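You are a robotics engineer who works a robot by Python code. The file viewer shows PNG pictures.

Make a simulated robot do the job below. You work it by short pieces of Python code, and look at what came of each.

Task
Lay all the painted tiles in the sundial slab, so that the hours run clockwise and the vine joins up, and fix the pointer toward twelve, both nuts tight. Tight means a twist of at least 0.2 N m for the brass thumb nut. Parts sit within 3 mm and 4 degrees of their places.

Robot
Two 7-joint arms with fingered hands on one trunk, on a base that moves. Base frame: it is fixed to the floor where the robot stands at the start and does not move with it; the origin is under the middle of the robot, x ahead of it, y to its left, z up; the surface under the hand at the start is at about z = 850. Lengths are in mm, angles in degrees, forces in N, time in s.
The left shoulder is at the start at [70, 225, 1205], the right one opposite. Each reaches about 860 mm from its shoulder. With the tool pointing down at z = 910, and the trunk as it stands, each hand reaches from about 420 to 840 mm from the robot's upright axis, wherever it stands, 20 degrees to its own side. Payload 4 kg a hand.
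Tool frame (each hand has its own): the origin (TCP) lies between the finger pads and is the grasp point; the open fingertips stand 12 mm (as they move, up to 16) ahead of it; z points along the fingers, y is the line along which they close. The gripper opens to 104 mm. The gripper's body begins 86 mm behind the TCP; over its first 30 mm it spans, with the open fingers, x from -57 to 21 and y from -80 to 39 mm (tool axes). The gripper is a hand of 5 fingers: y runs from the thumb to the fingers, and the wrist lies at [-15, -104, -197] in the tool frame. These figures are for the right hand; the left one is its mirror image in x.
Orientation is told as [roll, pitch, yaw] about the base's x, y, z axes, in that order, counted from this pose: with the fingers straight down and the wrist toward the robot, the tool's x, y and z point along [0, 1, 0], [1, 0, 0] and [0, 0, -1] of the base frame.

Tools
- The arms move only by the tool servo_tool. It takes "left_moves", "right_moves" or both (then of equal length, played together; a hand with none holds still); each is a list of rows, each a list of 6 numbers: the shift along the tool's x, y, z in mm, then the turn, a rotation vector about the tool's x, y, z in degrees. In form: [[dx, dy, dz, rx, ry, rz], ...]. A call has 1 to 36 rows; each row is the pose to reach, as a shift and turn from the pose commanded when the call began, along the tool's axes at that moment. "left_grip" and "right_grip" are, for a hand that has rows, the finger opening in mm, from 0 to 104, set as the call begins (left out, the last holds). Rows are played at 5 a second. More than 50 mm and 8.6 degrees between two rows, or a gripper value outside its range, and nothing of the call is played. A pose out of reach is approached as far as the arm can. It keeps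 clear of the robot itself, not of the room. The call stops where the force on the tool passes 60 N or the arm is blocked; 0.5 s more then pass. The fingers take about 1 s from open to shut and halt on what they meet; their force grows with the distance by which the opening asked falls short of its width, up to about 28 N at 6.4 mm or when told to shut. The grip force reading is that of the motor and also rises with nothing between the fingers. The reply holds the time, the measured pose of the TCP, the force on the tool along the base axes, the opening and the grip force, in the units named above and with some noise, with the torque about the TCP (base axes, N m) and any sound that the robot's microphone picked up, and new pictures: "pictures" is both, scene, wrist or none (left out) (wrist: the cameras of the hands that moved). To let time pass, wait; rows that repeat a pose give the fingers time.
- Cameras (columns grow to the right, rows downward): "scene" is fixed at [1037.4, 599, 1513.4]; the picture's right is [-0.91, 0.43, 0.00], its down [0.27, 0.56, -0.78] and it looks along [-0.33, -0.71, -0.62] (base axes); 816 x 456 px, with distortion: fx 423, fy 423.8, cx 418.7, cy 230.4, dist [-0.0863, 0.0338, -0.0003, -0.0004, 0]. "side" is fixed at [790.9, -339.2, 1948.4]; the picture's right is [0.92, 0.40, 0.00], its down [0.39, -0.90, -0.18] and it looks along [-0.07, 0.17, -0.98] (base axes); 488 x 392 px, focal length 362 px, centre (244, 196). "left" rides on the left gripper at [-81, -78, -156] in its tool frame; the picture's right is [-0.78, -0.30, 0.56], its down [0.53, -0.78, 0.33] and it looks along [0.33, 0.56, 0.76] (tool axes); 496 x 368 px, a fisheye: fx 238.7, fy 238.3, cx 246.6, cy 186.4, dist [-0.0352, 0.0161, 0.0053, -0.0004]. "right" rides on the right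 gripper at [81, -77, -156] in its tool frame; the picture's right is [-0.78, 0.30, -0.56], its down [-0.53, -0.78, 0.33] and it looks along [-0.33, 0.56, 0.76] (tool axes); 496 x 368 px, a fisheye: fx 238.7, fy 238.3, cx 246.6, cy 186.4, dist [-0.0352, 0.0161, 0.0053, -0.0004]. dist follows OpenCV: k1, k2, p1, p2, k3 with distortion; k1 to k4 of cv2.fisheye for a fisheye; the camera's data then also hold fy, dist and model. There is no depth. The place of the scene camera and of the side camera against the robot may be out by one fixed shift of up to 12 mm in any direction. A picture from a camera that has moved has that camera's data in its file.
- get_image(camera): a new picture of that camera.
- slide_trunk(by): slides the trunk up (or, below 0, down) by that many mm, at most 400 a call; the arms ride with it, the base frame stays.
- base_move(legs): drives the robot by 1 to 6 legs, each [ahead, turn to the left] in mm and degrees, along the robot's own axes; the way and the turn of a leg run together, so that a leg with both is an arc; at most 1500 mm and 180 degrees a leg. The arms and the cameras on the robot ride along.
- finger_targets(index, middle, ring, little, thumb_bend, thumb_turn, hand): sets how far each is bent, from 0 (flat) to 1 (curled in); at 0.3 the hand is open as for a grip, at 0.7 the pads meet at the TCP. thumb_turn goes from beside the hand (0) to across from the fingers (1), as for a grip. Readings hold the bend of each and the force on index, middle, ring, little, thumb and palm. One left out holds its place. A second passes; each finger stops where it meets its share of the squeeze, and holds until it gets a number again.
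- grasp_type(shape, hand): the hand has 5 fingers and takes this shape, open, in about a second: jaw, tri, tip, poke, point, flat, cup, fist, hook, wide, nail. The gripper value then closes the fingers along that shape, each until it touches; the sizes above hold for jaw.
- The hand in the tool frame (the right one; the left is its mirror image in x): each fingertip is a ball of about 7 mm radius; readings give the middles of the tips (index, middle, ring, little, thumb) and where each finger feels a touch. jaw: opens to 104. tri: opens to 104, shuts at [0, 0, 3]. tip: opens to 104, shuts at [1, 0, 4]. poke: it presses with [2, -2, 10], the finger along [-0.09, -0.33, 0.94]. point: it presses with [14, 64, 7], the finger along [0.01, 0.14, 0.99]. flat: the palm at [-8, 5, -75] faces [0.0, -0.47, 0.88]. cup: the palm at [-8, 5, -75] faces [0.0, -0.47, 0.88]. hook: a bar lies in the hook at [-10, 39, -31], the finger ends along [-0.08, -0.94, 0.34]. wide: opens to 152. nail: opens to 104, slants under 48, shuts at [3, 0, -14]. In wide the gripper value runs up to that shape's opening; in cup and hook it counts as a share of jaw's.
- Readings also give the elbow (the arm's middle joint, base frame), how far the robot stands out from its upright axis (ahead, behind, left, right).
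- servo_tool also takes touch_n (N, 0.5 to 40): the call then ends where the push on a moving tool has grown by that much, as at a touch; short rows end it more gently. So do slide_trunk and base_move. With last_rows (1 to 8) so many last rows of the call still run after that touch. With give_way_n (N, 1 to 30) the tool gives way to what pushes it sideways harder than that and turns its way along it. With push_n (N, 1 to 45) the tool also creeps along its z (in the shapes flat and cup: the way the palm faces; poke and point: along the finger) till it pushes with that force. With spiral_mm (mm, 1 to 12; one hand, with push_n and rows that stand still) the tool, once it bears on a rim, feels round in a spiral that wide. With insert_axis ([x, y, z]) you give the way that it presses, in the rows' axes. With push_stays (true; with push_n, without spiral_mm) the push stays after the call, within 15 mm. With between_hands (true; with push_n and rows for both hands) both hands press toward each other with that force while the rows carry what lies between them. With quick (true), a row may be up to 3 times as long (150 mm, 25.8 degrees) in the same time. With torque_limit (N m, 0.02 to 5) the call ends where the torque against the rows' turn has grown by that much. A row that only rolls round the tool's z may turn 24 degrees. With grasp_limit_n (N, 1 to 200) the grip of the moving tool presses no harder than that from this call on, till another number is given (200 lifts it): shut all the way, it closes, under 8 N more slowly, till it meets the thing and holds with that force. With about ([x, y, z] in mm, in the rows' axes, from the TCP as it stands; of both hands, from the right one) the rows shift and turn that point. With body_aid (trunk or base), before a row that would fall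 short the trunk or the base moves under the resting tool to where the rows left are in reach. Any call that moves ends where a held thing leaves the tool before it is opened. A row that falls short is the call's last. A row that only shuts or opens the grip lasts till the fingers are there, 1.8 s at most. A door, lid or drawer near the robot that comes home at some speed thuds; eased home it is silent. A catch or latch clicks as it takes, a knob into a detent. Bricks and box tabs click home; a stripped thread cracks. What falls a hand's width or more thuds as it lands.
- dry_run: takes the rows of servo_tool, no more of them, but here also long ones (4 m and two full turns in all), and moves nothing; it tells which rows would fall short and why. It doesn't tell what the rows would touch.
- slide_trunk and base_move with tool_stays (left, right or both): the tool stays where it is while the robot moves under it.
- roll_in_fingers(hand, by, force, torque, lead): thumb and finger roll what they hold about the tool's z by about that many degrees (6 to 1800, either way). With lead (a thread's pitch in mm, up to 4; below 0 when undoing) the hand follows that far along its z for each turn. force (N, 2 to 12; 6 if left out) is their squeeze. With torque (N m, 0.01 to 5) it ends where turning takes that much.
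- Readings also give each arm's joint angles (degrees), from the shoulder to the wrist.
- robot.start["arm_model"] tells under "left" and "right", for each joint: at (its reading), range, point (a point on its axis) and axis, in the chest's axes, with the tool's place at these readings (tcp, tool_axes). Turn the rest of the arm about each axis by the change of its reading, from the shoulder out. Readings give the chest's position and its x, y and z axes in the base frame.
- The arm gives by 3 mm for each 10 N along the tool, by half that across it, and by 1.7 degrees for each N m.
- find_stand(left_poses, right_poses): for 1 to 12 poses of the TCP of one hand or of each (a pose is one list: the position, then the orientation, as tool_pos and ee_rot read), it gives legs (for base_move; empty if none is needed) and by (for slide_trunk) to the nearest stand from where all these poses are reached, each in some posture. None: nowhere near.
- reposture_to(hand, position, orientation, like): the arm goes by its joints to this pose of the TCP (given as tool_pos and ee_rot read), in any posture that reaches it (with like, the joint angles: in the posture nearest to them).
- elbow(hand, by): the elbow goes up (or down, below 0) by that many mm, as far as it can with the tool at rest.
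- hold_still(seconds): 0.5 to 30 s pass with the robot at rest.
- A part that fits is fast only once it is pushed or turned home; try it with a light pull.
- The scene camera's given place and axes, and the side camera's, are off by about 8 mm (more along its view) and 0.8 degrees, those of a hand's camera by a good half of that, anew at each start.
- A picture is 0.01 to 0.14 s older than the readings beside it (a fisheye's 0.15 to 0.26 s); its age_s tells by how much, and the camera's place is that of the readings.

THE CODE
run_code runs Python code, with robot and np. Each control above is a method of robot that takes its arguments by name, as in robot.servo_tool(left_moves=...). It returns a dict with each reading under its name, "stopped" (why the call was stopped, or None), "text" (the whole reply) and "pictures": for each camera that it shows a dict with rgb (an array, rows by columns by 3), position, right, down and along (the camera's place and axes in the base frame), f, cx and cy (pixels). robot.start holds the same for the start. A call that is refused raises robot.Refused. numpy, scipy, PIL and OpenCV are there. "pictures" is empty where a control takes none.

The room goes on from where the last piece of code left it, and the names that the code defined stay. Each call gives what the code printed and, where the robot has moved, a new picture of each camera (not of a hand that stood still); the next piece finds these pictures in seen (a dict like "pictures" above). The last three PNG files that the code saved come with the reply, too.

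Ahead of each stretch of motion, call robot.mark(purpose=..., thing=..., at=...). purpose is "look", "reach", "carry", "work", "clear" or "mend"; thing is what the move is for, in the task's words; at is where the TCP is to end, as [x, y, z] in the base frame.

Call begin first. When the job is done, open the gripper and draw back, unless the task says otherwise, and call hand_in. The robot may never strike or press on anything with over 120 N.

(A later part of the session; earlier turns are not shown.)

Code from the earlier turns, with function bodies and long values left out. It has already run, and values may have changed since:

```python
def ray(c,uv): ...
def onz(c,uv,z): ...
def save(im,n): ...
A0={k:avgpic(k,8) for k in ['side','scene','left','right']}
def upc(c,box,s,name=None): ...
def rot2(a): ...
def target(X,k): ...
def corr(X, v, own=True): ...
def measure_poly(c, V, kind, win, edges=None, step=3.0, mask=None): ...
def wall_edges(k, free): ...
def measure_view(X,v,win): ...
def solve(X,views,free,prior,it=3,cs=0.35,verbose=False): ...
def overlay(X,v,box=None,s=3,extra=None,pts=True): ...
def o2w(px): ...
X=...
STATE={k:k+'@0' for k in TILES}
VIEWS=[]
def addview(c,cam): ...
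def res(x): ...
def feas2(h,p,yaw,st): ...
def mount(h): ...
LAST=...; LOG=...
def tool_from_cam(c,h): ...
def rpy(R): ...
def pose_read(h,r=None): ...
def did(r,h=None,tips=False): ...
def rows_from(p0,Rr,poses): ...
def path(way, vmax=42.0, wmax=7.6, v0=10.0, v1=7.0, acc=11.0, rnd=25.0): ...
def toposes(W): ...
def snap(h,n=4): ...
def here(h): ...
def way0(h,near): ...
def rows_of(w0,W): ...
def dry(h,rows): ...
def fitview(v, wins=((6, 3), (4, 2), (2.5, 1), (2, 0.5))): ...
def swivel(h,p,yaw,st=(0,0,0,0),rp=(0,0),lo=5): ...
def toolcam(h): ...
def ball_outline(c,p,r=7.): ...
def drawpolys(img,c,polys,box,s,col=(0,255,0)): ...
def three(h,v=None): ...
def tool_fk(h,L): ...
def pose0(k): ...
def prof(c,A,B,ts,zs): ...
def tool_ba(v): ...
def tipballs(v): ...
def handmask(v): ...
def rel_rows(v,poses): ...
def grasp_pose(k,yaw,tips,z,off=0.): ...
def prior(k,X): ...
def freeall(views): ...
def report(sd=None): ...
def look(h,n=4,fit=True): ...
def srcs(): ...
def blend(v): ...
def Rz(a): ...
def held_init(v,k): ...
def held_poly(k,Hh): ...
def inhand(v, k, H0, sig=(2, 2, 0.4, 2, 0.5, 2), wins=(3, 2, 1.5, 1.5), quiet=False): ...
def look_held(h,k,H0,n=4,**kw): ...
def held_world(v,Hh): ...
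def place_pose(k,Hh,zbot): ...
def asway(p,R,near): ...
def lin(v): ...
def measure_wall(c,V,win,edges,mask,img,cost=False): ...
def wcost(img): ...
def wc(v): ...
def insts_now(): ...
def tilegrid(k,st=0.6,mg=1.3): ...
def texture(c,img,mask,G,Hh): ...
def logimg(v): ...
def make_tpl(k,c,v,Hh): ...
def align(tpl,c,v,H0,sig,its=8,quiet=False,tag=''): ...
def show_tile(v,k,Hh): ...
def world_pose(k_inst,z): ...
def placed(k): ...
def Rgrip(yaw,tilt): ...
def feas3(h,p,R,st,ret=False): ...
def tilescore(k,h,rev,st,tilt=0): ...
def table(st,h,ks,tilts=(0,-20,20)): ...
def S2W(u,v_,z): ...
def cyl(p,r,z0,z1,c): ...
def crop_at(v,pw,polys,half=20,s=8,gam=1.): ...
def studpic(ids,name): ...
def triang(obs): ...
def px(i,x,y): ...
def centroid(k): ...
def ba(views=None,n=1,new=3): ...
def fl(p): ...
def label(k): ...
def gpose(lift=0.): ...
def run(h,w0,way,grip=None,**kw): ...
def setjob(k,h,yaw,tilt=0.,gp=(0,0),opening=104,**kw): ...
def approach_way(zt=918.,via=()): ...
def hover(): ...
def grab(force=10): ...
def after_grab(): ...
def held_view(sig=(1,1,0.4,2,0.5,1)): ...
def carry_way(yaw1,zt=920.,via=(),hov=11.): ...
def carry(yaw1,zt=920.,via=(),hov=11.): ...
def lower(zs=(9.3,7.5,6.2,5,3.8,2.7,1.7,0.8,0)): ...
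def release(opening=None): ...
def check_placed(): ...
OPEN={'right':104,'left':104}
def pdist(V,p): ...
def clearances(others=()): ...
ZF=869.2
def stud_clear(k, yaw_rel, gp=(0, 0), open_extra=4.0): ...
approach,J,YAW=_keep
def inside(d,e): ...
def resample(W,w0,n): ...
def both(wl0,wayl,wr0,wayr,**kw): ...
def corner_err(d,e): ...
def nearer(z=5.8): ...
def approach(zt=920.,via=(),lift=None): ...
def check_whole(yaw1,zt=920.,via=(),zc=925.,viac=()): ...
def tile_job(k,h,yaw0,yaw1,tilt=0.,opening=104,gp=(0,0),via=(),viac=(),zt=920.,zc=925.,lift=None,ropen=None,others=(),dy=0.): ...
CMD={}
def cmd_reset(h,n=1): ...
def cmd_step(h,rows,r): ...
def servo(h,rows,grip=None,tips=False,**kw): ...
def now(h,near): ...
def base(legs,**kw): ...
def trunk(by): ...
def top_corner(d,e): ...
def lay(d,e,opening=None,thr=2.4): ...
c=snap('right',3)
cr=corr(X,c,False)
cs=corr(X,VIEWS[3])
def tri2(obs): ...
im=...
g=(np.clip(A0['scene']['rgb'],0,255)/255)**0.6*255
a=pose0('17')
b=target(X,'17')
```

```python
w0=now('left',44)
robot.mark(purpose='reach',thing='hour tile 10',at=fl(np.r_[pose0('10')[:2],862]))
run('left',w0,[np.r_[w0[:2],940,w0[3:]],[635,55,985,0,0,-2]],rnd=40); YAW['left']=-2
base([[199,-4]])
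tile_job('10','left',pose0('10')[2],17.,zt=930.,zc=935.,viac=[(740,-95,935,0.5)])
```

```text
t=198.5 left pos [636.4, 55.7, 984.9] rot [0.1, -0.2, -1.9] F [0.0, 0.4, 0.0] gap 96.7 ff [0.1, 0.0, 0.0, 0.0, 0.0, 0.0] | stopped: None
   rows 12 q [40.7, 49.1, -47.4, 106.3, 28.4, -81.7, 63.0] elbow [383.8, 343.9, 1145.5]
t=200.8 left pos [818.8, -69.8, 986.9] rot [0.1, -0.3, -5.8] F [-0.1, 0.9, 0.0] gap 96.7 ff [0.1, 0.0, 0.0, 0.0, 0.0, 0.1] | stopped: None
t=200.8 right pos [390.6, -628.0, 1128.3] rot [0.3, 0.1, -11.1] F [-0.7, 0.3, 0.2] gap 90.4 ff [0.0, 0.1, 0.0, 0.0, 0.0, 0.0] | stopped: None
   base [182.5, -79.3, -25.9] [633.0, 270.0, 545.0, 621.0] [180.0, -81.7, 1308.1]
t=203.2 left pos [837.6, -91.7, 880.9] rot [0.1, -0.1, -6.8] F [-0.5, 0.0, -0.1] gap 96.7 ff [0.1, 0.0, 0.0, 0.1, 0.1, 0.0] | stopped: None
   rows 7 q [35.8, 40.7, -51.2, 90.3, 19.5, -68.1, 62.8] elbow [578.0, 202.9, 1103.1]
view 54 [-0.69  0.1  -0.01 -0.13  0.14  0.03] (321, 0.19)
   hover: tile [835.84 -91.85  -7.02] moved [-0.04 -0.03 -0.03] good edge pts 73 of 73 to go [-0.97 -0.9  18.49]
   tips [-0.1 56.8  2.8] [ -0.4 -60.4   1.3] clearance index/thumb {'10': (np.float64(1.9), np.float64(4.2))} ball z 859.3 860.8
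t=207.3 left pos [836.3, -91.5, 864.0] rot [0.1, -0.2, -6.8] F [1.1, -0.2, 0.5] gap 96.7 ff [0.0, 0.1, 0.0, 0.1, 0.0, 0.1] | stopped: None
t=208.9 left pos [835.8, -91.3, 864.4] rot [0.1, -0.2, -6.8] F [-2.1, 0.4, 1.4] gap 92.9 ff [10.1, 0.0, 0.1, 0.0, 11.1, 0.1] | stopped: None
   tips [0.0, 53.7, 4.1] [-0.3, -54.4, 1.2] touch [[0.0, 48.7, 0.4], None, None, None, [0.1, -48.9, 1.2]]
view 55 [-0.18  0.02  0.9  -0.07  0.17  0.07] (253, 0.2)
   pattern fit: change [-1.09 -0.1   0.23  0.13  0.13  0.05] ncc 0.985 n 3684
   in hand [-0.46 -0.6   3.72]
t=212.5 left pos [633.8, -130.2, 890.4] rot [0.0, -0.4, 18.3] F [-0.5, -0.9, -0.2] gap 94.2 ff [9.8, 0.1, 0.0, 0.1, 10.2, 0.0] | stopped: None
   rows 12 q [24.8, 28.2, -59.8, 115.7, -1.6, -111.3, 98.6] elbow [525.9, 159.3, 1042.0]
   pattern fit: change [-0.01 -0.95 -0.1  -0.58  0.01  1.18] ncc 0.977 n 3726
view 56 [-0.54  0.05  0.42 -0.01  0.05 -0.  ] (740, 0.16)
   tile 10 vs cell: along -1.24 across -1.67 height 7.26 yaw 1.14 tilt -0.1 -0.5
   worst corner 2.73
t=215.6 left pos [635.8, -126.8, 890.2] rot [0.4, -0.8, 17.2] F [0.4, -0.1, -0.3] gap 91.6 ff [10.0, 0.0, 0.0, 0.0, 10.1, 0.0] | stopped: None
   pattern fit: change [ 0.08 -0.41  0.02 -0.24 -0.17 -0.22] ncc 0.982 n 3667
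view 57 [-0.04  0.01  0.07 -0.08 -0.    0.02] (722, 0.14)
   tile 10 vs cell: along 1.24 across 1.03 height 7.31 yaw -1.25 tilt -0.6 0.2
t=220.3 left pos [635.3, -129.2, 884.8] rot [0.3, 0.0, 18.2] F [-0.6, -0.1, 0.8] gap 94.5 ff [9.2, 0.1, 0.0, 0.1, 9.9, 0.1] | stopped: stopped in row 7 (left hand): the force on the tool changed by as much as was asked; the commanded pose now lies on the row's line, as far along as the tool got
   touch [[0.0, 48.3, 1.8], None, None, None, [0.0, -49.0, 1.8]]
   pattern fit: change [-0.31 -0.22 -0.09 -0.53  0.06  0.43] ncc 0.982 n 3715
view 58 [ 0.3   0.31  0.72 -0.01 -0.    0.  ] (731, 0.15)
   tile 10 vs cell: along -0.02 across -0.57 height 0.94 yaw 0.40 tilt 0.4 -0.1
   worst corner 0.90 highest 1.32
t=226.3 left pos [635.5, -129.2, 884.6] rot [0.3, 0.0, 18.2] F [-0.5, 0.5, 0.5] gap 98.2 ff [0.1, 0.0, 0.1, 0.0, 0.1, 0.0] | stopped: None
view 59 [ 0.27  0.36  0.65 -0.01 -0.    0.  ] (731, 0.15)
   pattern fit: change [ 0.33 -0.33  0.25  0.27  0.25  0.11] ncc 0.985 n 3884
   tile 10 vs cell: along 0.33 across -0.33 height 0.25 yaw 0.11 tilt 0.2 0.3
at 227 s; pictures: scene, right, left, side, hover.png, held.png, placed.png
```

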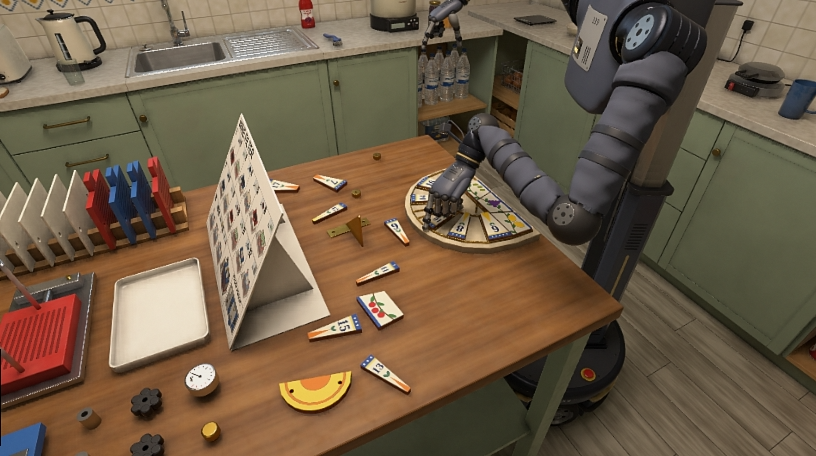

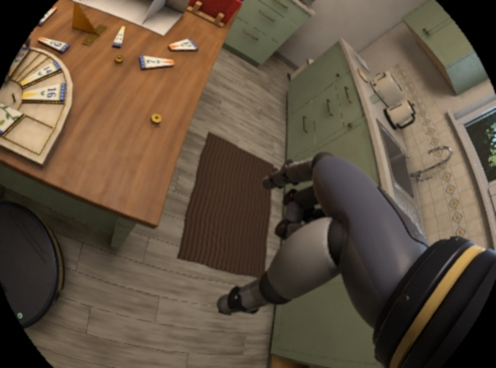

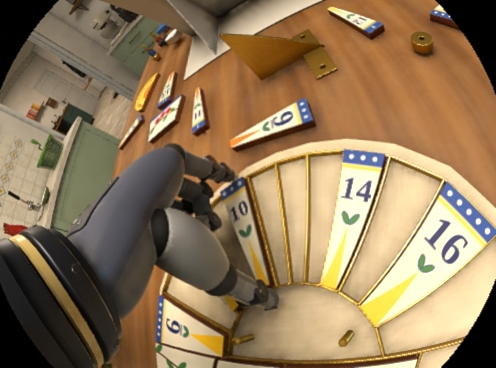

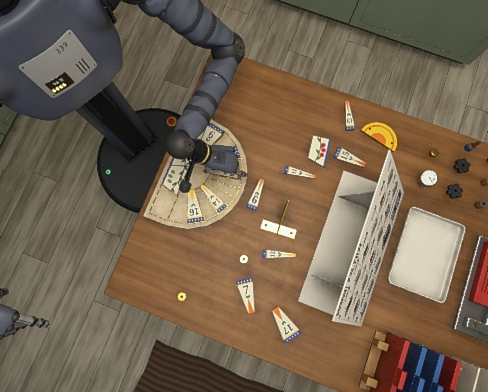

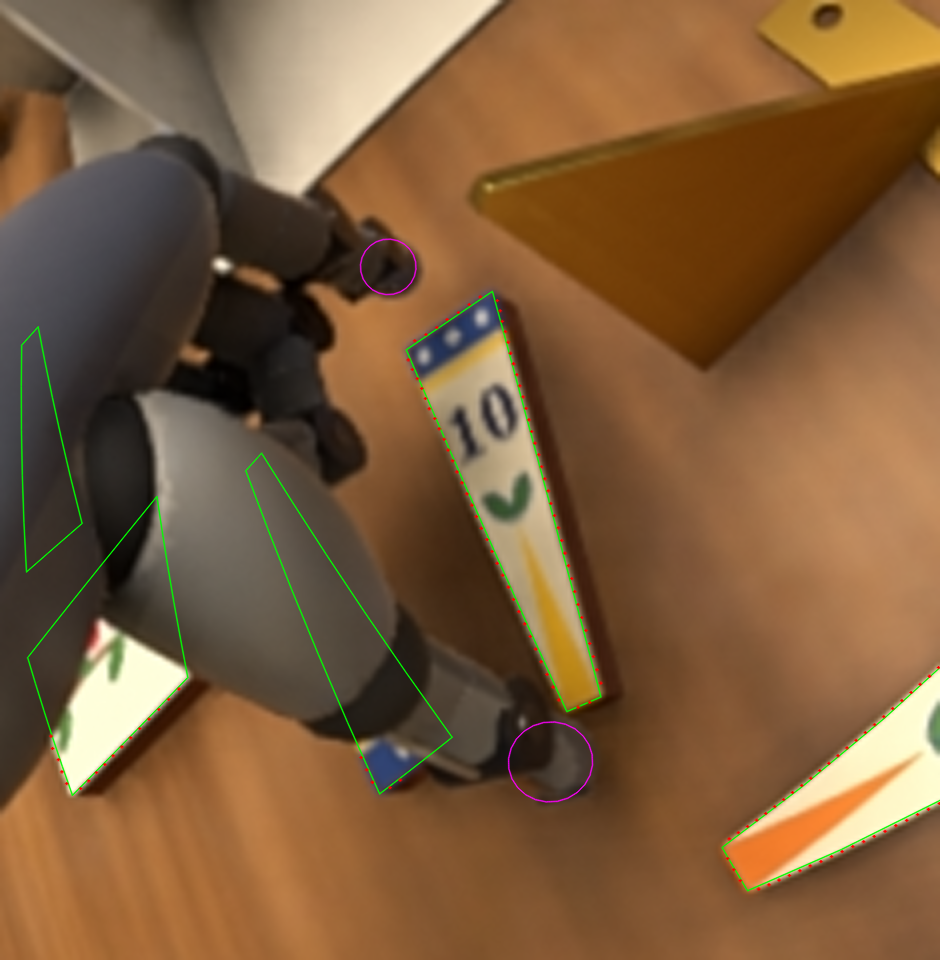

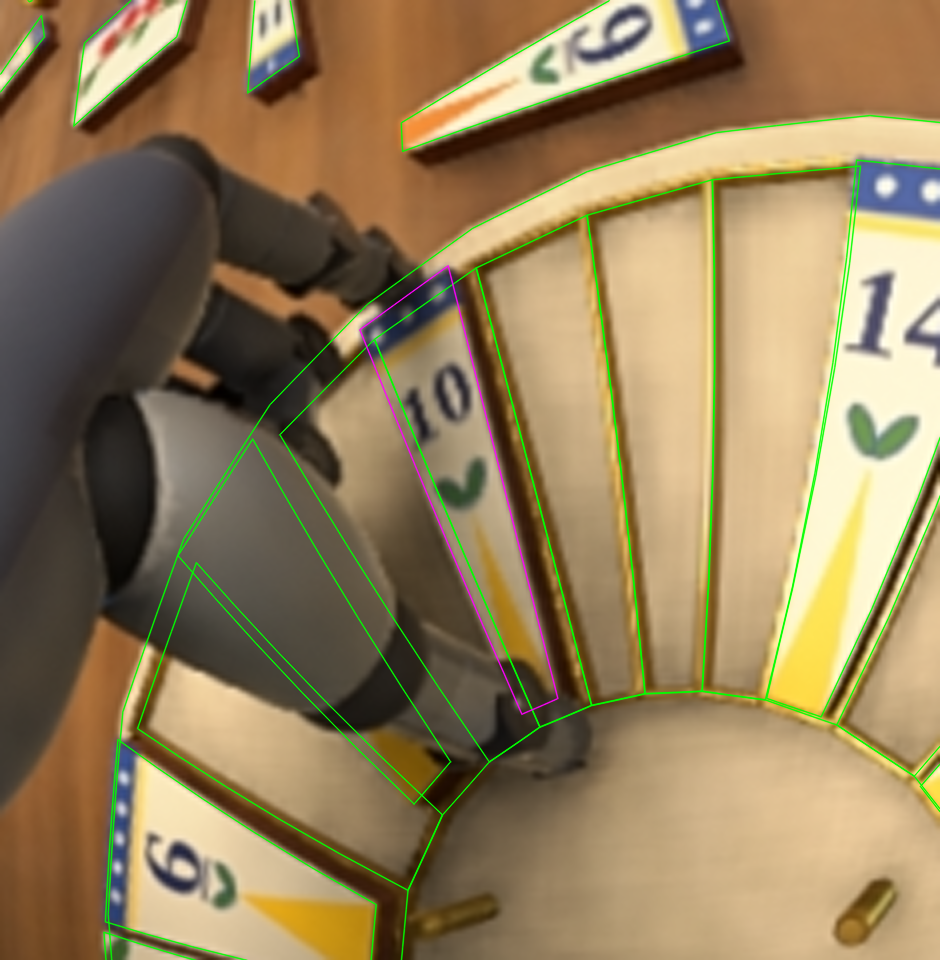

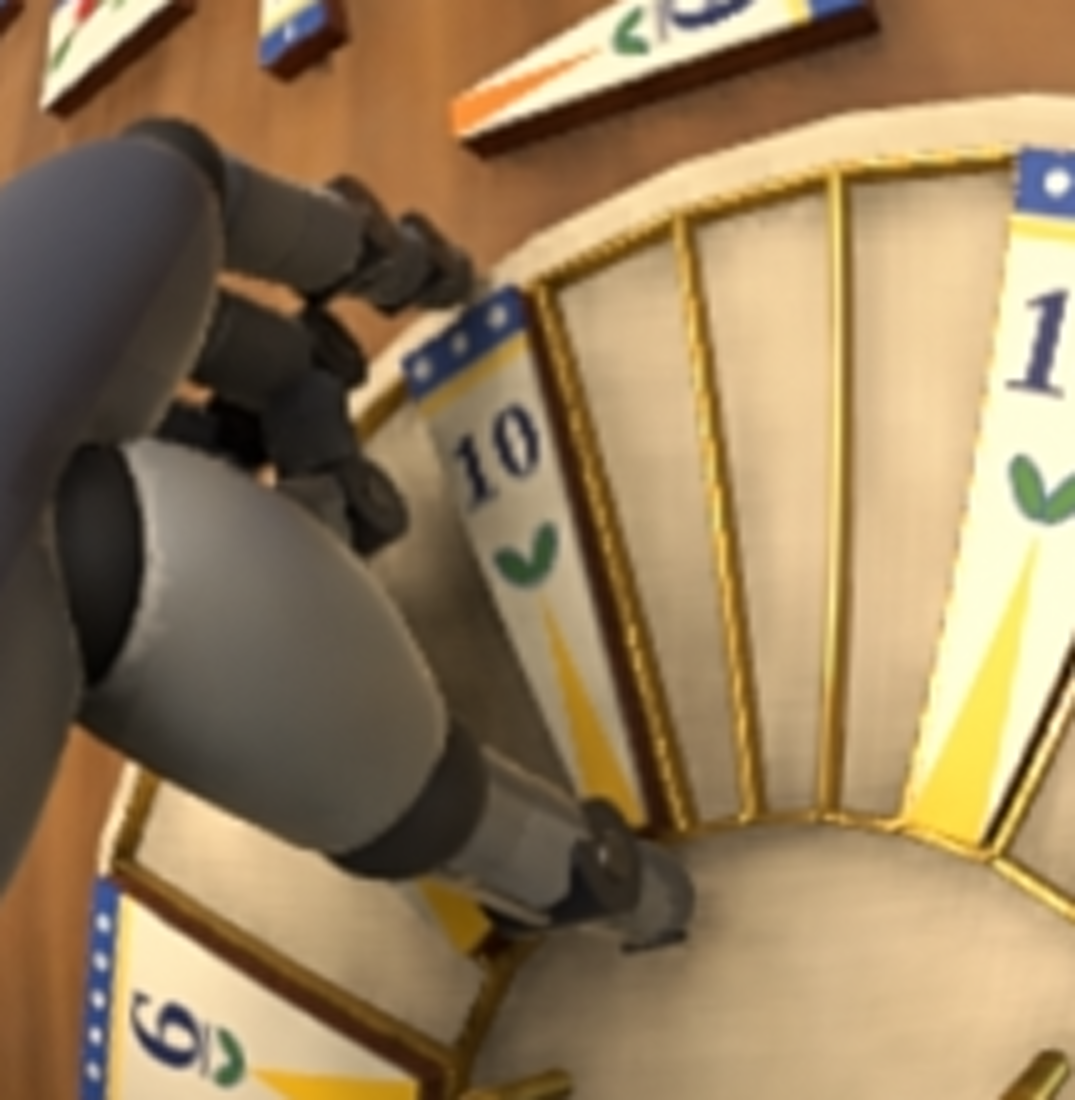

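```python
def place_pose(k,Hh,zbot,off=(0,0,0)):
    b=target(X,k); R=Rz(b[2]+off[2])@Hh[1].T; return np.r_[b[:2]+rot2(b[2])@off[:2],zbot+10]-R@Hh[0],R
def filt(d,e):
    m=np.array([d[0],d[1],e[0]]); Pv=J.get('P',np.array([1.2,1.2,.5])**2); K=Pv/(Pv+np.array([.5,.5,.55])**2)
    J['P']=Pv*(1-K)+np.array([.3,.3,.2])**2; J['off']=m*(1-K); return m*K
def lower(zs=(8,6.2,4.8,3.6,2.5,1.5,0.6,-0.2,-0.9)):
    h=J['h']; k=J['k']
    r=servo(h,rel_rows(J['v'],[place_pose(k,J['H'],ZF+z,J.get('off',(0,0,0))) for z in zs]),touch_n=2.0)
    return held_view()
def lay(d,e,opening=None):
    filt(d,e); z=d[2]; d,e=lower([q for q in (8,6.2) if q<z-0.5]+[5.4]*(z<8.5)+[4.8,3.6,2.5,1.5,0.6,-0.2,-0.9])
    print('   worst corner %.2f highest %.2f'%(corner_err(d,e),top_corner(d,e)))
    if top_corner(d,e)>3.5 and corner_err(d,e)>0.8 and corner_err(d,e)<3 and d[2]<5.5:
        J['off']=np.array([d[0],d[1],e[0]])*0.25
        z=d[2]; d,e=lower([z+0.6,z+0.3]+list(np.arange(z-0.6,-1,-0.9))); print('   again: worst corner %.2f highest %.2f'%(corner_err(d,e),top_corner(d,e)))
    if top_corner(d,e)<3.5 and corner_err(d,e)<1.8:
        d,e=release(opening); OPEN[J['h']]=opening or J['opening']; return True
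    print('NOT RELEASED'); return False
tile_job('9','left',pose0('9')[2],29.5,zt=922.,zc=925.)
```

```text
t=233.9 left pos [746.3, -146.7, 880.9] rot [0.0, -0.2, -87.4] F [-0.1, -0.1, -0.6] gap 98.2 ff [0.0, 0.1, 0.1, 0.0, 0.0, 0.0] | stopped: None
   rows 20 q [48.0, 47.7, -69.3, 87.3, 83.5, -44.3, -34.3] elbow [604.2, 220.0, 1153.6]
view 60 [-0.15  0.35  0.68  0.1   0.07  0.05] (771, 0.21)
   hover: tile [ 745.19 -146.69  -87.41] moved [-0.02 -0.02  0.01] good edge pts 74 of 74 to go [-0.46  0.   18.63]
   tips [-1.3 59.   2.1] [  0.6 -60.    1.3] clearance index/thumb {'9': (np.float64(4.2), np.float64(3.9))} ball z 860.0 860.8
t=238.1 left pos [745.3, -147.3, 862.4] rot [0.0, -0.2, -87.4] F [-0.2, 0.1, -0.4] gap 98.2 ff [0.0, 0.1, 0.0, 0.0, 0.1, 0.1] | stopped: None
t=239.8 left pos [745.2, -146.3, 863.6] rot [-0.1, 0.2, -87.3] F [0.2, -1.1, 2.3] gap 93.0 ff [11.7, 0.0, 0.0, 0.0, 11.0, 0.0] | stopped: None
   tips [-0.2, 53.7, 3.4] [0.5, -54.8, 2.7] touch [[-0.8, 48.9, 1.4], None, None, None, [-0.1, -48.7, 0.3]]
view 61 [-0.47 -0.07  0.12  0.   -0.05  0.07] (704, 0.14)
   pattern fit: change [ 0.36  0.61 -0.11  0.25  0.34 -0.15] ncc 0.980 n 4492
   in hand [0.91 0.12 4.15]
t=241.9 left pos [746.7, -146.2, 899.4] rot [0.0, 0.1, -86.8] F [0.5, 0.4, -0.5] gap 86.3 ff [0.1, 0.0, 0.0, 0.0, 0.0, 0.0] | stopped: stopped in row 4 (left hand): the held thing left the tool; the commanded pose is now the measured one
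   (command track reset) [122.1 -37.8   0. ] [   0.4    0.2 -117. ]
Traceback (most recent call last):
  File "code62", line 20, in <module>
    tile_job('9','left',pose0('9')[2],29.5,zt=922.,zc=925.)
    ~~~~~~~~^^^^^^^^^^^^^^^^^^^^^^^^^^^^^^^^^^^^^^^^^^^^^^^
  File "code54", line 20, in tile_job
    d,e=carry(yaw1,zc,viac); return lay(d,e,ropen)
        ~~~~~^^^^^^^^^^^^^^
RuntimeError: stopped in row 4 (left hand): the held thing left the tool; the commanded pose is now the measured one
at 242 s; pictures: scene, left, side, hover.png
```

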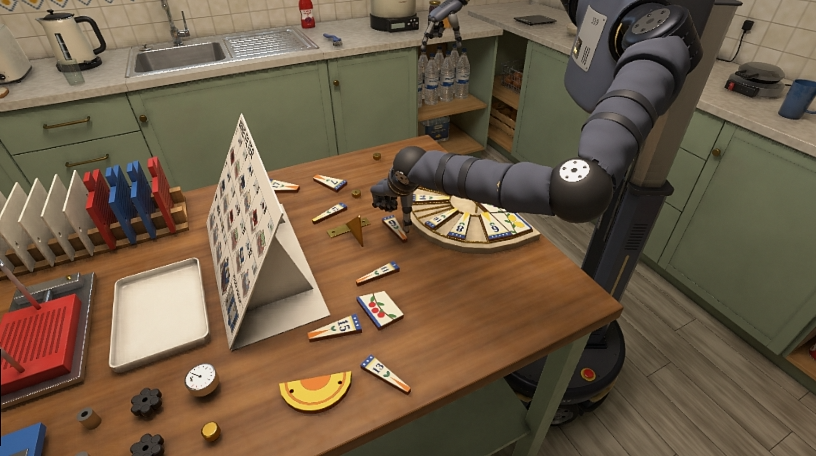

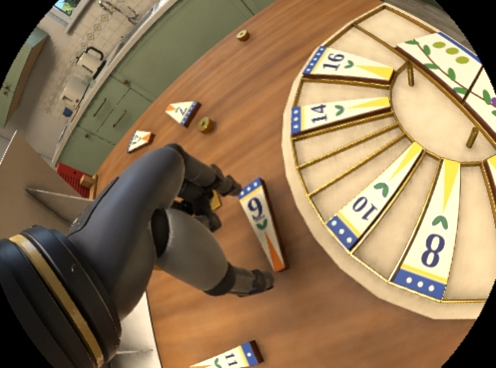

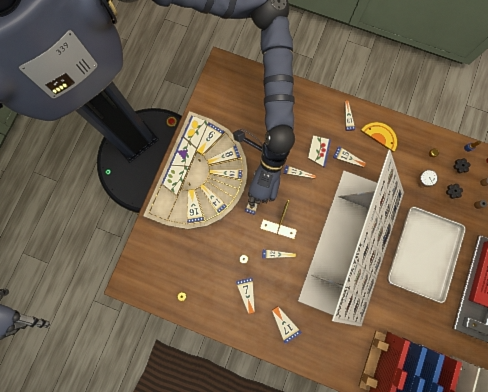

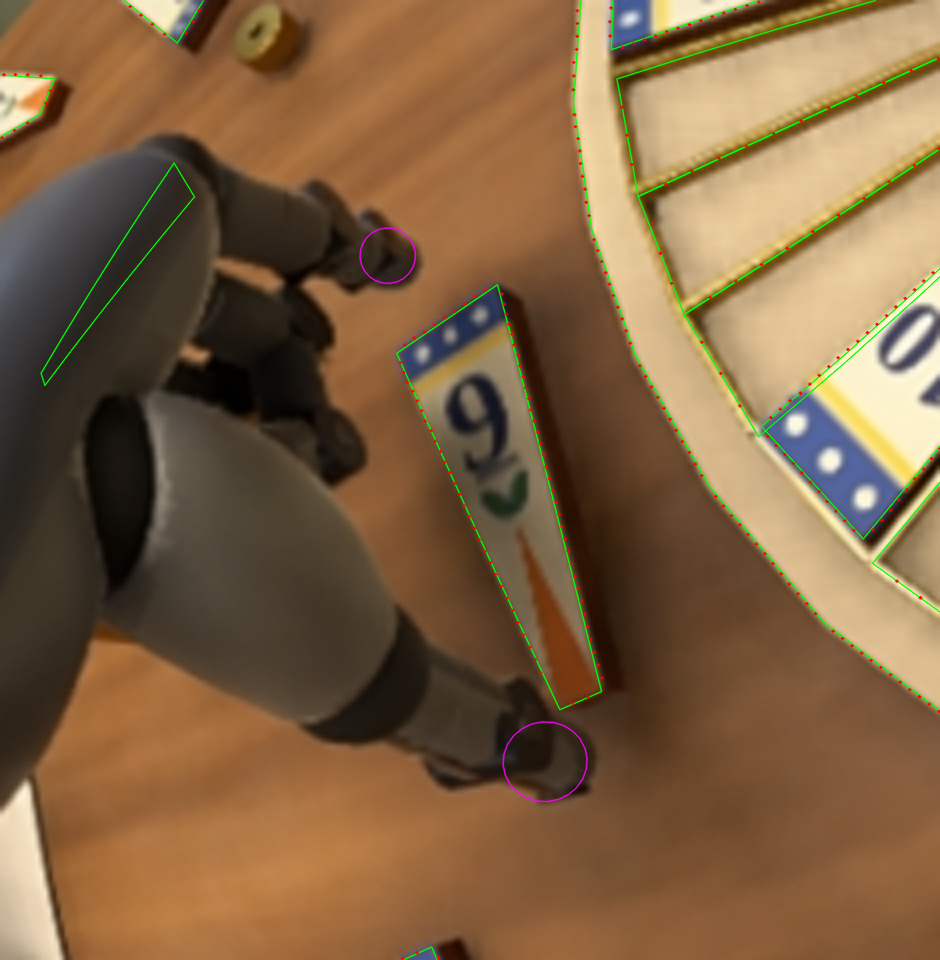

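```python
print([l for l in LAST[0]['text'].split('\n') if 'ound' in l or 'thud' in l])
def gpose(lift=0.):
    k=J['k']; a=pose0(k); yaw=J['yaw0']+((a[2]-J['a0']+180)%360-180); R=Rgrip(yaw,J['tilt'])
    g=np.r_[a[:2]+rot2(a[2])@J['gp'],X['zt']-2.1+lift]
    return g-R@np.array([0,J.get('dy',0.)-0.1,3.5 if J['opening']>90 else 3.8]),R,yaw
def relocate(k,new,guess,h):
    STATE[k]=k+'@'+new
    for s,x in zip('xya',guess): X[STATE[k]+s]=float(x)
    v=addview(snap(h),h); v['read']=LOG[-1]; blend(v); keep=list(v['insts']); v['insts']=[i for i in keep if i!=STATE[k]]; print('view',v['id'],*fitview(v)); v['insts']=keep
    for win,cs in ((5,3),(3,2),(2,1),(1.5,.4)):
        measure_view(X,v,win); solve(X,[v],[STATE[k]+s for s in 'xya'],prior,3,cs)
    print(pose0(k)); return v
v=relocate('9','0b',[X['9@0'+s] for s in 'xya'],'left'); save(overlay(X,v,(130,110,365,350),4),'a.png')
CMD['left'][2]=2; YAW['left']=-87.
```

```text
[]
view 62 [ 0.42 -1.54 -1.23 -0.06  0.03  0.04] (703, 0.14)
[ 745.88495437 -145.56802943  -86.37173338]
at 245 s; pictures: a.png
```

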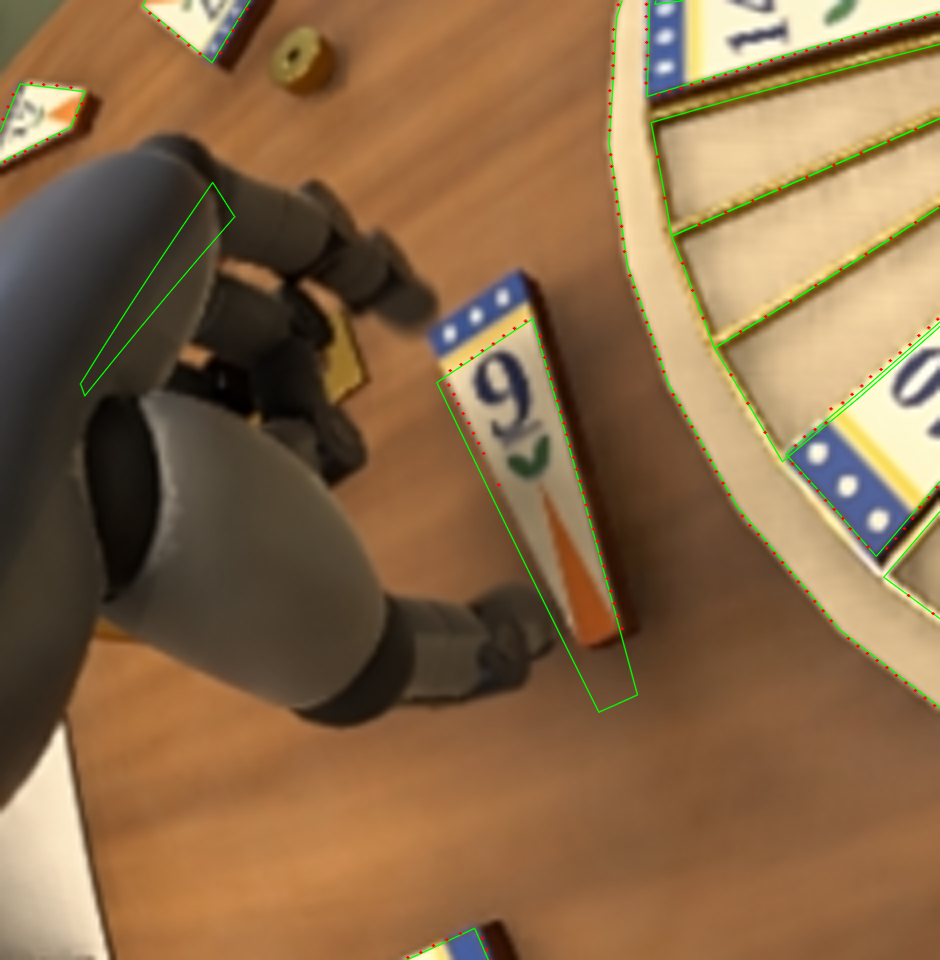

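```python
c=corr(X,v); e2=onz(c,[(130+476/4-.5,110+302/4-.5),(130+604/4-.5,110+640/4-.5)],X['zt']); m=e2.mean(0); dd=e2[0]-e2[1]
X['9@0bx'],X['9@0by'],X['9@0ba']=m[0],m[1],np.degrees(np.arctan2(dd[1],dd[0]))
for win,cs in ((2,1),(1.5,.4),(1.5,.4)):
    measure_view(X,v,win); solve(X,[v],['9@0b'+s for s in 'xya'],prior,3,cs)
print(pose0('9'),np.linalg.norm(dd)); save(overlay(X,v,(130,110,365,350),4),'a.png')
setjob('9','left',pose0('9')[2])
robot.mark(purpose='mend',thing='hour tile 9',at=fl(gpose()[0]))
w0=now('left',-87); w1=asway(*gpose(20.)[:2],-87)
run('left',w0,[w1],104); r=LAST[0]
hover(); clearances()
```

```text
[ 745.1148388  -161.01412445  -86.40709444] 96.37604135397473
t=246.0 left pos [742.4, -160.8, 881.1] rot [0.0, 0.1, -86.3] F [-0.3, 0.1, 0.3] gap 98.1 ff [0.0, 0.0, 0.0, 0.0, 0.0, 0.0] | stopped: None
   rows 3 q [49.5, 46.3, -71.1, 87.8, 80.8, -43.8, -29.6] elbow [609.4, 213.8, 1154.1]
view 63 [-0.23 -0.77 -0.48 -0.04  0.05 -0.06] (773, 0.17)
   hover: tile [ 745.15 -160.98  -86.43] moved [ 0.04  0.03 -0.03] good edge pts 71 of 71 to go [ 3.37  0.25 20.92]
   tips [ 0.4 57.8  2.4] [ -0.4 -59.9   1.4] clearance index/thumb {'9': (np.float64(3.0), np.float64(3.8))} ball z 858.3 859.3
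at 247 s; pictures: scene, left, side, a.png, hover.png
```

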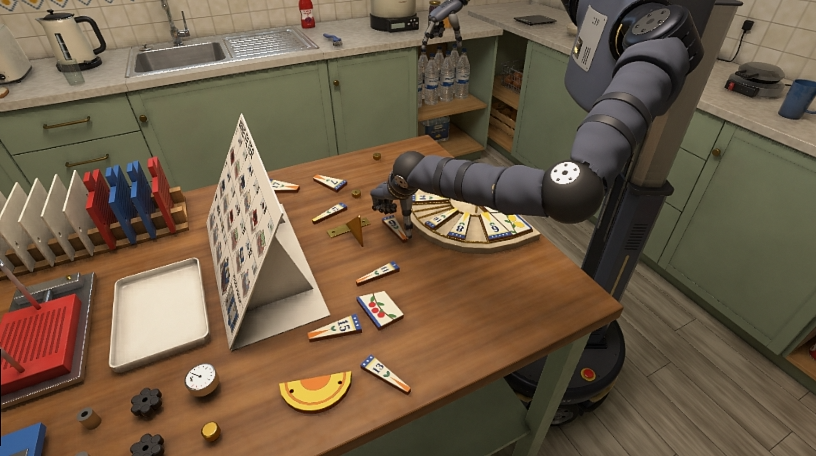

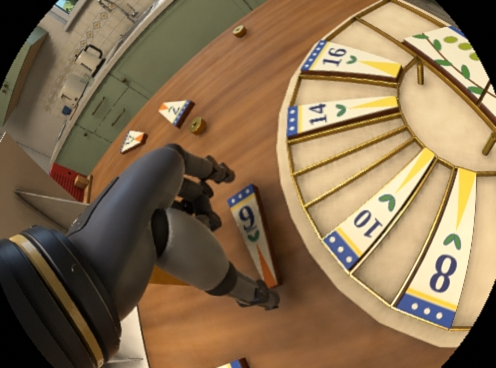

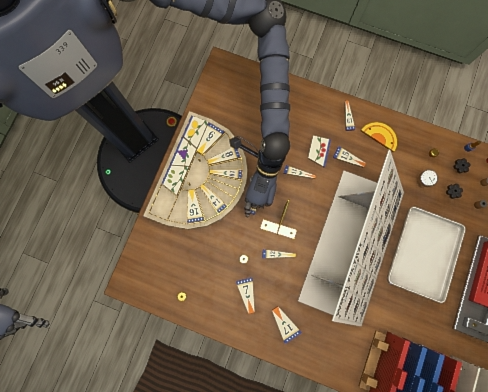

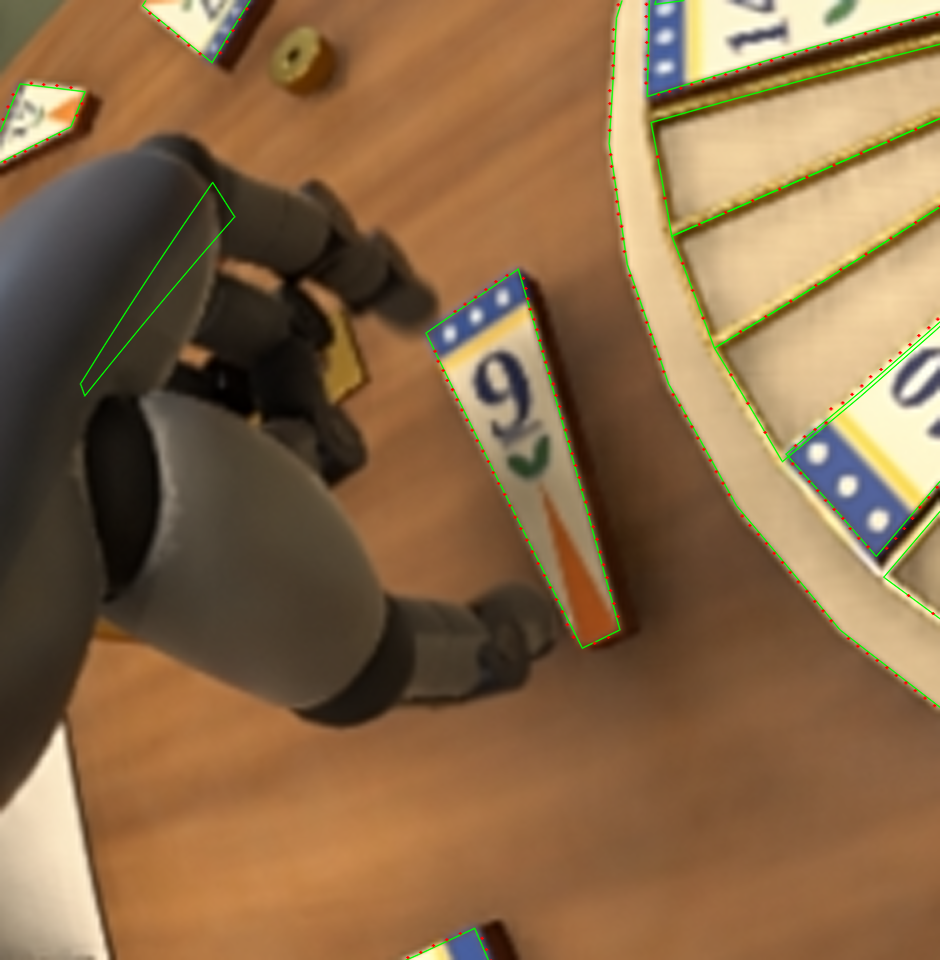

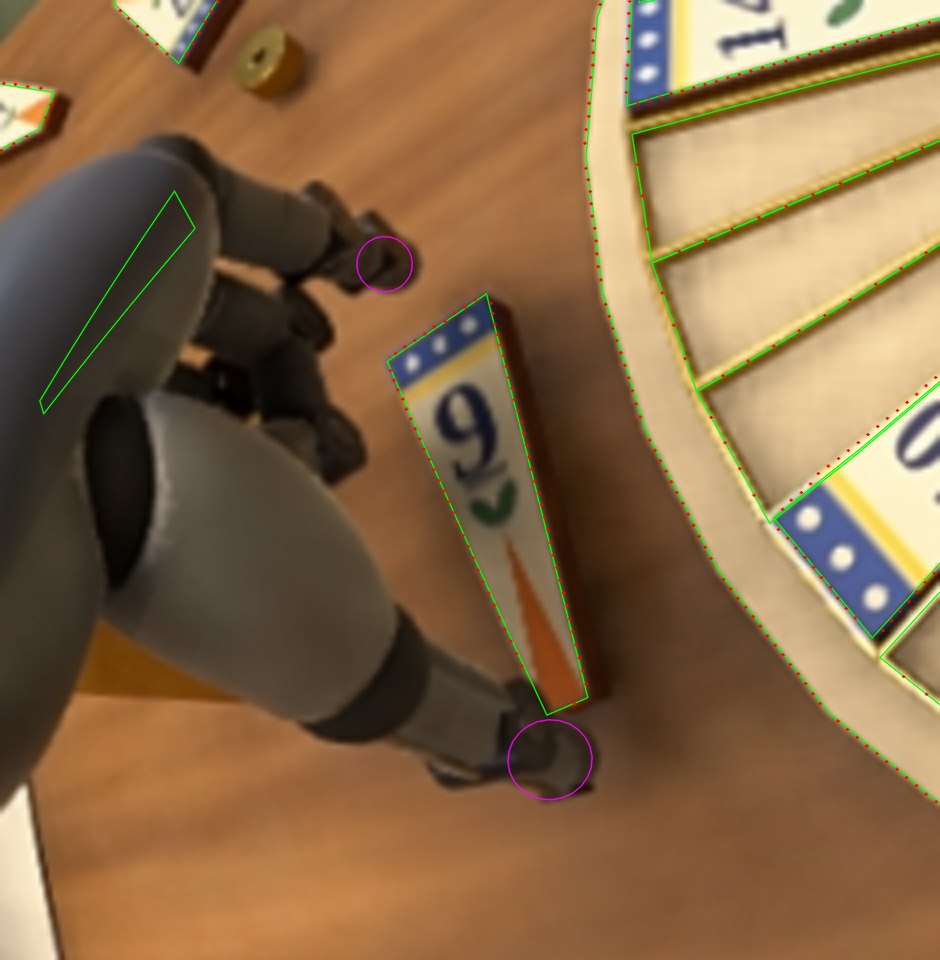

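```python
XOFF={'left':-0.7,'right':0.}
def gpose(lift=0.):
    k=J['k']; a=pose0(k); yaw=J['yaw0']+((a[2]-J['a0']+180)%360-180); R=Rgrip(yaw,J['tilt'])
    g=np.r_[a[:2]+rot2(a[2])@J['gp'],X['zt']-2.1+lift]
    return g-R@np.array([XOFF[J['h']],J.get('dy',0.)-0.1,3.5 if J['opening']>90 else 3.8]),R,yaw
def grip_ok():
    t,Rh=J['Hg']; n=Rh[:,2]; o=np.array([XOFF[J['h']],0,3.4]); depth=(t-o)@n; lat=(o-t)@Rh[:,1]-J['gp'][1]
    print('   tips below the top by %.2f, off line by %.2f'%(depth,lat))
    if depth<0.0 or abs(lat)>2.6: raise RuntimeError('grip too high or off line')
def tile_job(k,h,yaw0,yaw1,tilt=0.,opening=104,gp=(0,0),via=(),viac=(),zt=920.,zc=925.,lift=None,ropen=None,others=(),dy=0.):
    setjob(k,h,yaw0,tilt,gp,opening,dy=dy); check_whole(yaw1,zt,via,zc,viac)
    approach(zt,via,lift); clearances(others); grab(); grip_ok()
    d,e=carry(yaw1,zc,viac); return lay(d,e,ropen)
grab(); grip_ok()
d,e=carry(29.5,925.); lay(d,e)
```

```text
t=250.5 left pos [745.7, -160.4, 862.0] rot [0.0, 0.1, -86.3] F [-0.4, 0.5, 0.2] gap 98.1 ff [0.0, 0.0, 0.1, 0.0, 0.1, 0.0] | stopped: None
t=252.1 left pos [747.4, -161.1, 862.0] rot [0.1, 0.1, -86.3] F [-0.3, -0.8, 1.5] gap 90.0 ff [11.7, 0.0, 0.1, 0.1, 11.3, 0.1] | stopped: None
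   tips [0.1, 53.6, 4.2] [-0.1, -53.8, 4.0] touch [[-0.1, 49.5, 0.3], None, None, None, [0.4, -49.1, 0.6]]
view 64 [ 0.2  -0.25 -0.41  0.06  0.09  0.04] (702, 0.14)
   pattern fit: change [ 0.71  0.53 -0.48 -0.04 -0.14 -0.1 ] ncc 0.979 n 4403
   in hand [-0.87  0.44  3.1 ]
   tips below the top by 0.29, off line by 0.17
t=258.3 left pos [622.8, -108.0, 891.0] rot [0.2, -0.1, 30.3] F [0.1, 0.4, 0.3] gap 91.3 ff [10.4, 0.1, 0.0, 0.1, 10.5, 0.0] | stopped: None
   rows 22 q [51.6, 34.3, -90.8, 116.5, 27.1, -113.0, 136.7] elbow [616.1, 147.0, 1132.0]
   pattern fit: change [ 0.14 -1.05 -0.11  0.2   0.12 -0.12] ncc 0.982 n 4454
view 65 [-0.62  0.74 -0.72  0.11  0.03 -0.06] (690, 0.15)
   tile 9 vs cell: along -1.73 across -0.59 height 9.28 yaw 0.02 tilt -0.1 0.3
Traceback (most recent call last):
  File "code65", line 16, in <module>
    d,e=carry(29.5,925.); lay(d,e)
                          ~~~^^^^^
  File "code62", line 12, in lay
    filt(d,e); z=d[2]; d,e=lower([q for q in (8,6.2) if q<z-0.5]+[5.4]*(z<8.5)+[4.8,3.6,2.5,1.5,0.6,-0.2,-0.9])
                                                                 ~~~~~^^~~~~~~
TypeError: can't multiply sequence by non-int of type 'numpy.bool'
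at 259 s; pictures: scene, left, side, held.png
```

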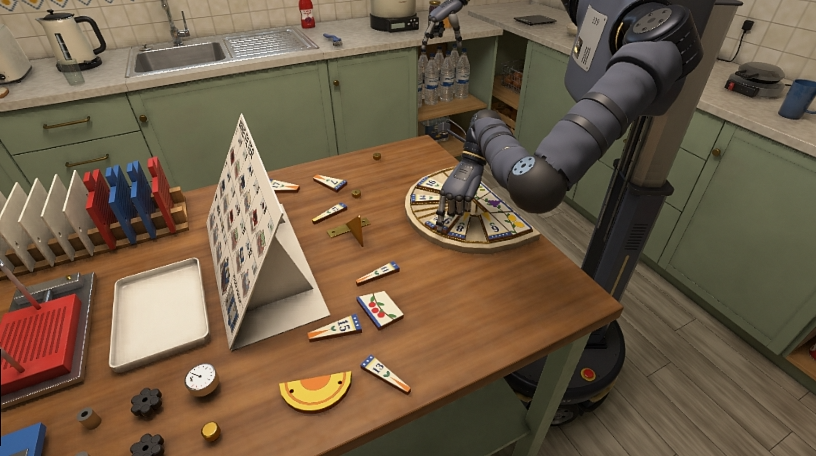

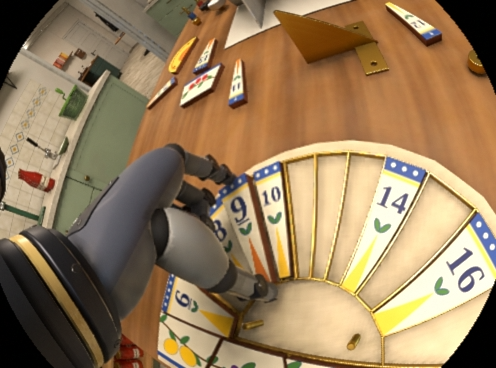

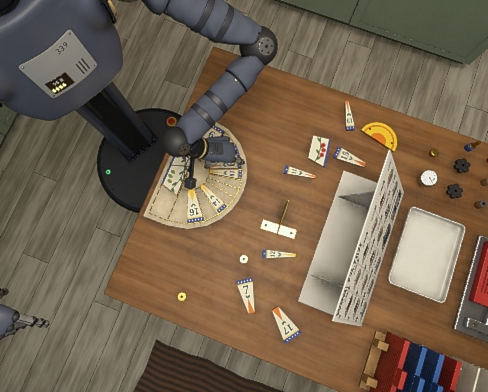

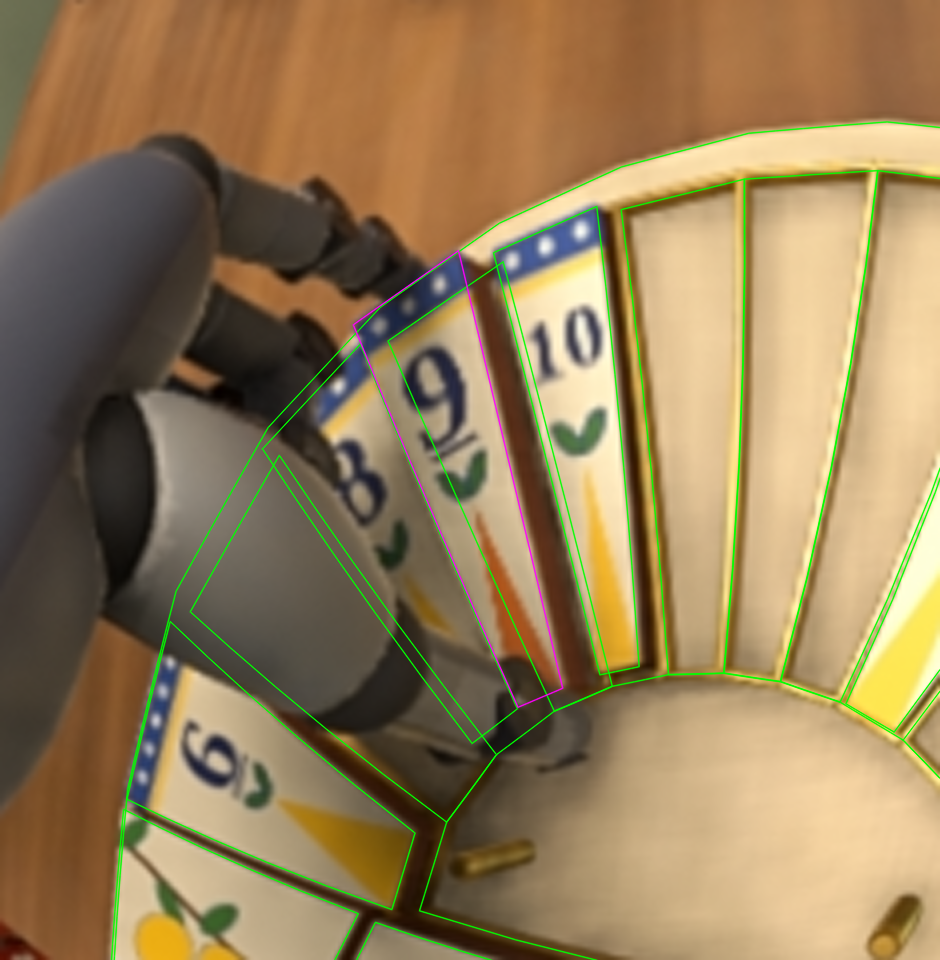

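```python
def lay(d,e,opening=None):
    filt(d,e); z=float(d[2]); d,e=lower([q for q in (10,8,6.2) if q<z-0.8]+([5.4] if z<8.5 else [])+[4.8,3.6,2.5,1.5,0.6,-0.2,-0.9])
    print('   worst corner %.2f highest %.2f'%(corner_err(d,e),top_corner(d,e)))
    if top_corner(d,e)>3.5 and corner_err(d,e)>0.8 and corner_err(d,e)<3 and d[2]<5.5:
        J['off']=np.array([d[0],d[1],e[0]])*0.25
        z=d[2]; d,e=lower([z+0.6,z+0.3]+list(np.arange(z-0.6,-1,-0.9))); print('   again: worst corner %.2f highest %.2f'%(corner_err(d,e),top_corner(d,e)))
    if top_corner(d,e)<3.5 and corner_err(d,e)<1.8:
        d,e=release(opening); OPEN[J['h']]=opening or J['opening']; return True
    print('NOT RELEASED'); return False
def grab(force=10):
    h=J['h']; k=J['k']; v=J['vh']; pg,Rg,_=gpose(); p,R=tool_ba(v); p=p+np.array([.3,.3,.6])*(CMD[h][0]-p); print('   track-seen',(CMD[h][0]-tool_ba(v)[0]).round(1))
    r=servo(h,rows_from(p,R,[(pg+[0,0,z],Rg) for z in (15.5,10,5.5,2.5,0.7,0)]),touch_n=4.)
    if r['stopped'] and r[h+'_tool_pos'][2]>pg[2]+2.5: raise RuntimeError('touched on the way down')
    r=servo(h,[[0,0,0,0,0,0]]*3,grip=0,grasp_limit_n=force); print('   tips',r[h+'_fingertips'][0],r[h+'_fingertips'][4])
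    after_grab()
def tile_job(k,h,yaw0,yaw1,tilt=0.,opening=104,gp=(0,0),via=(),viac=(),zt=920.,zc=925.,lift=None,ropen=None,others=(),dy=0.):
    setjob(k,h,yaw0,tilt,gp,opening,dy=dy); check_whole(yaw1,zt,via,zc,viac)
    approach(zt,via,lift); clearances(others); grab(); grip_ok()
    d,e=carry(yaw1,zc,viac,hov=11.5); return lay(d,e,ropen)
J.pop('P'); lay(d,e)
```

```text
t=263.2 left pos [624.6, -105.9, 882.4] rot [-0.2, 0.2, 30.3] F [-0.3, 1.0, 0.7] gap 90.0 ff [11.6, 0.0, 0.0, 0.0, 11.5, 0.0] | stopped: None
   pattern fit: change [ 0.1  -0.34 -0.04  0.42  0.21 -0.47] ncc 0.980 n 4471
view 66 [ 0.19  0.48 -0.65 -0.11  0.01  0.06] (690, 0.14)
   tile 9 vs cell: along 0.47 across -0.04 height 0.58 yaw -0.35 tilt 0.3 0.2
   worst corner 0.57 highest 0.88
t=265.5 left pos [624.6, -105.8, 882.2] rot [-0.2, 0.2, 30.3] F [-0.6, -0.6, -0.1] gap 92.1 ff [0.0, 0.0, 0.1, 0.1, 0.1, 0.0] | stopped: None
view 67 [ 0.27  0.3  -0.64 -0.11  0.    0.07] (691, 0.14)
   pattern fit: change [-0.54  0.    0.12 -0.06  0.05 -0.13] ncc 0.980 n 4735
   tile 9 vs cell: along -0.54 across 0.00 height 0.12 yaw -0.13 tilt 0.1 -0.1
at 266 s; pictures: scene, left, side, held.png, placed.png
```

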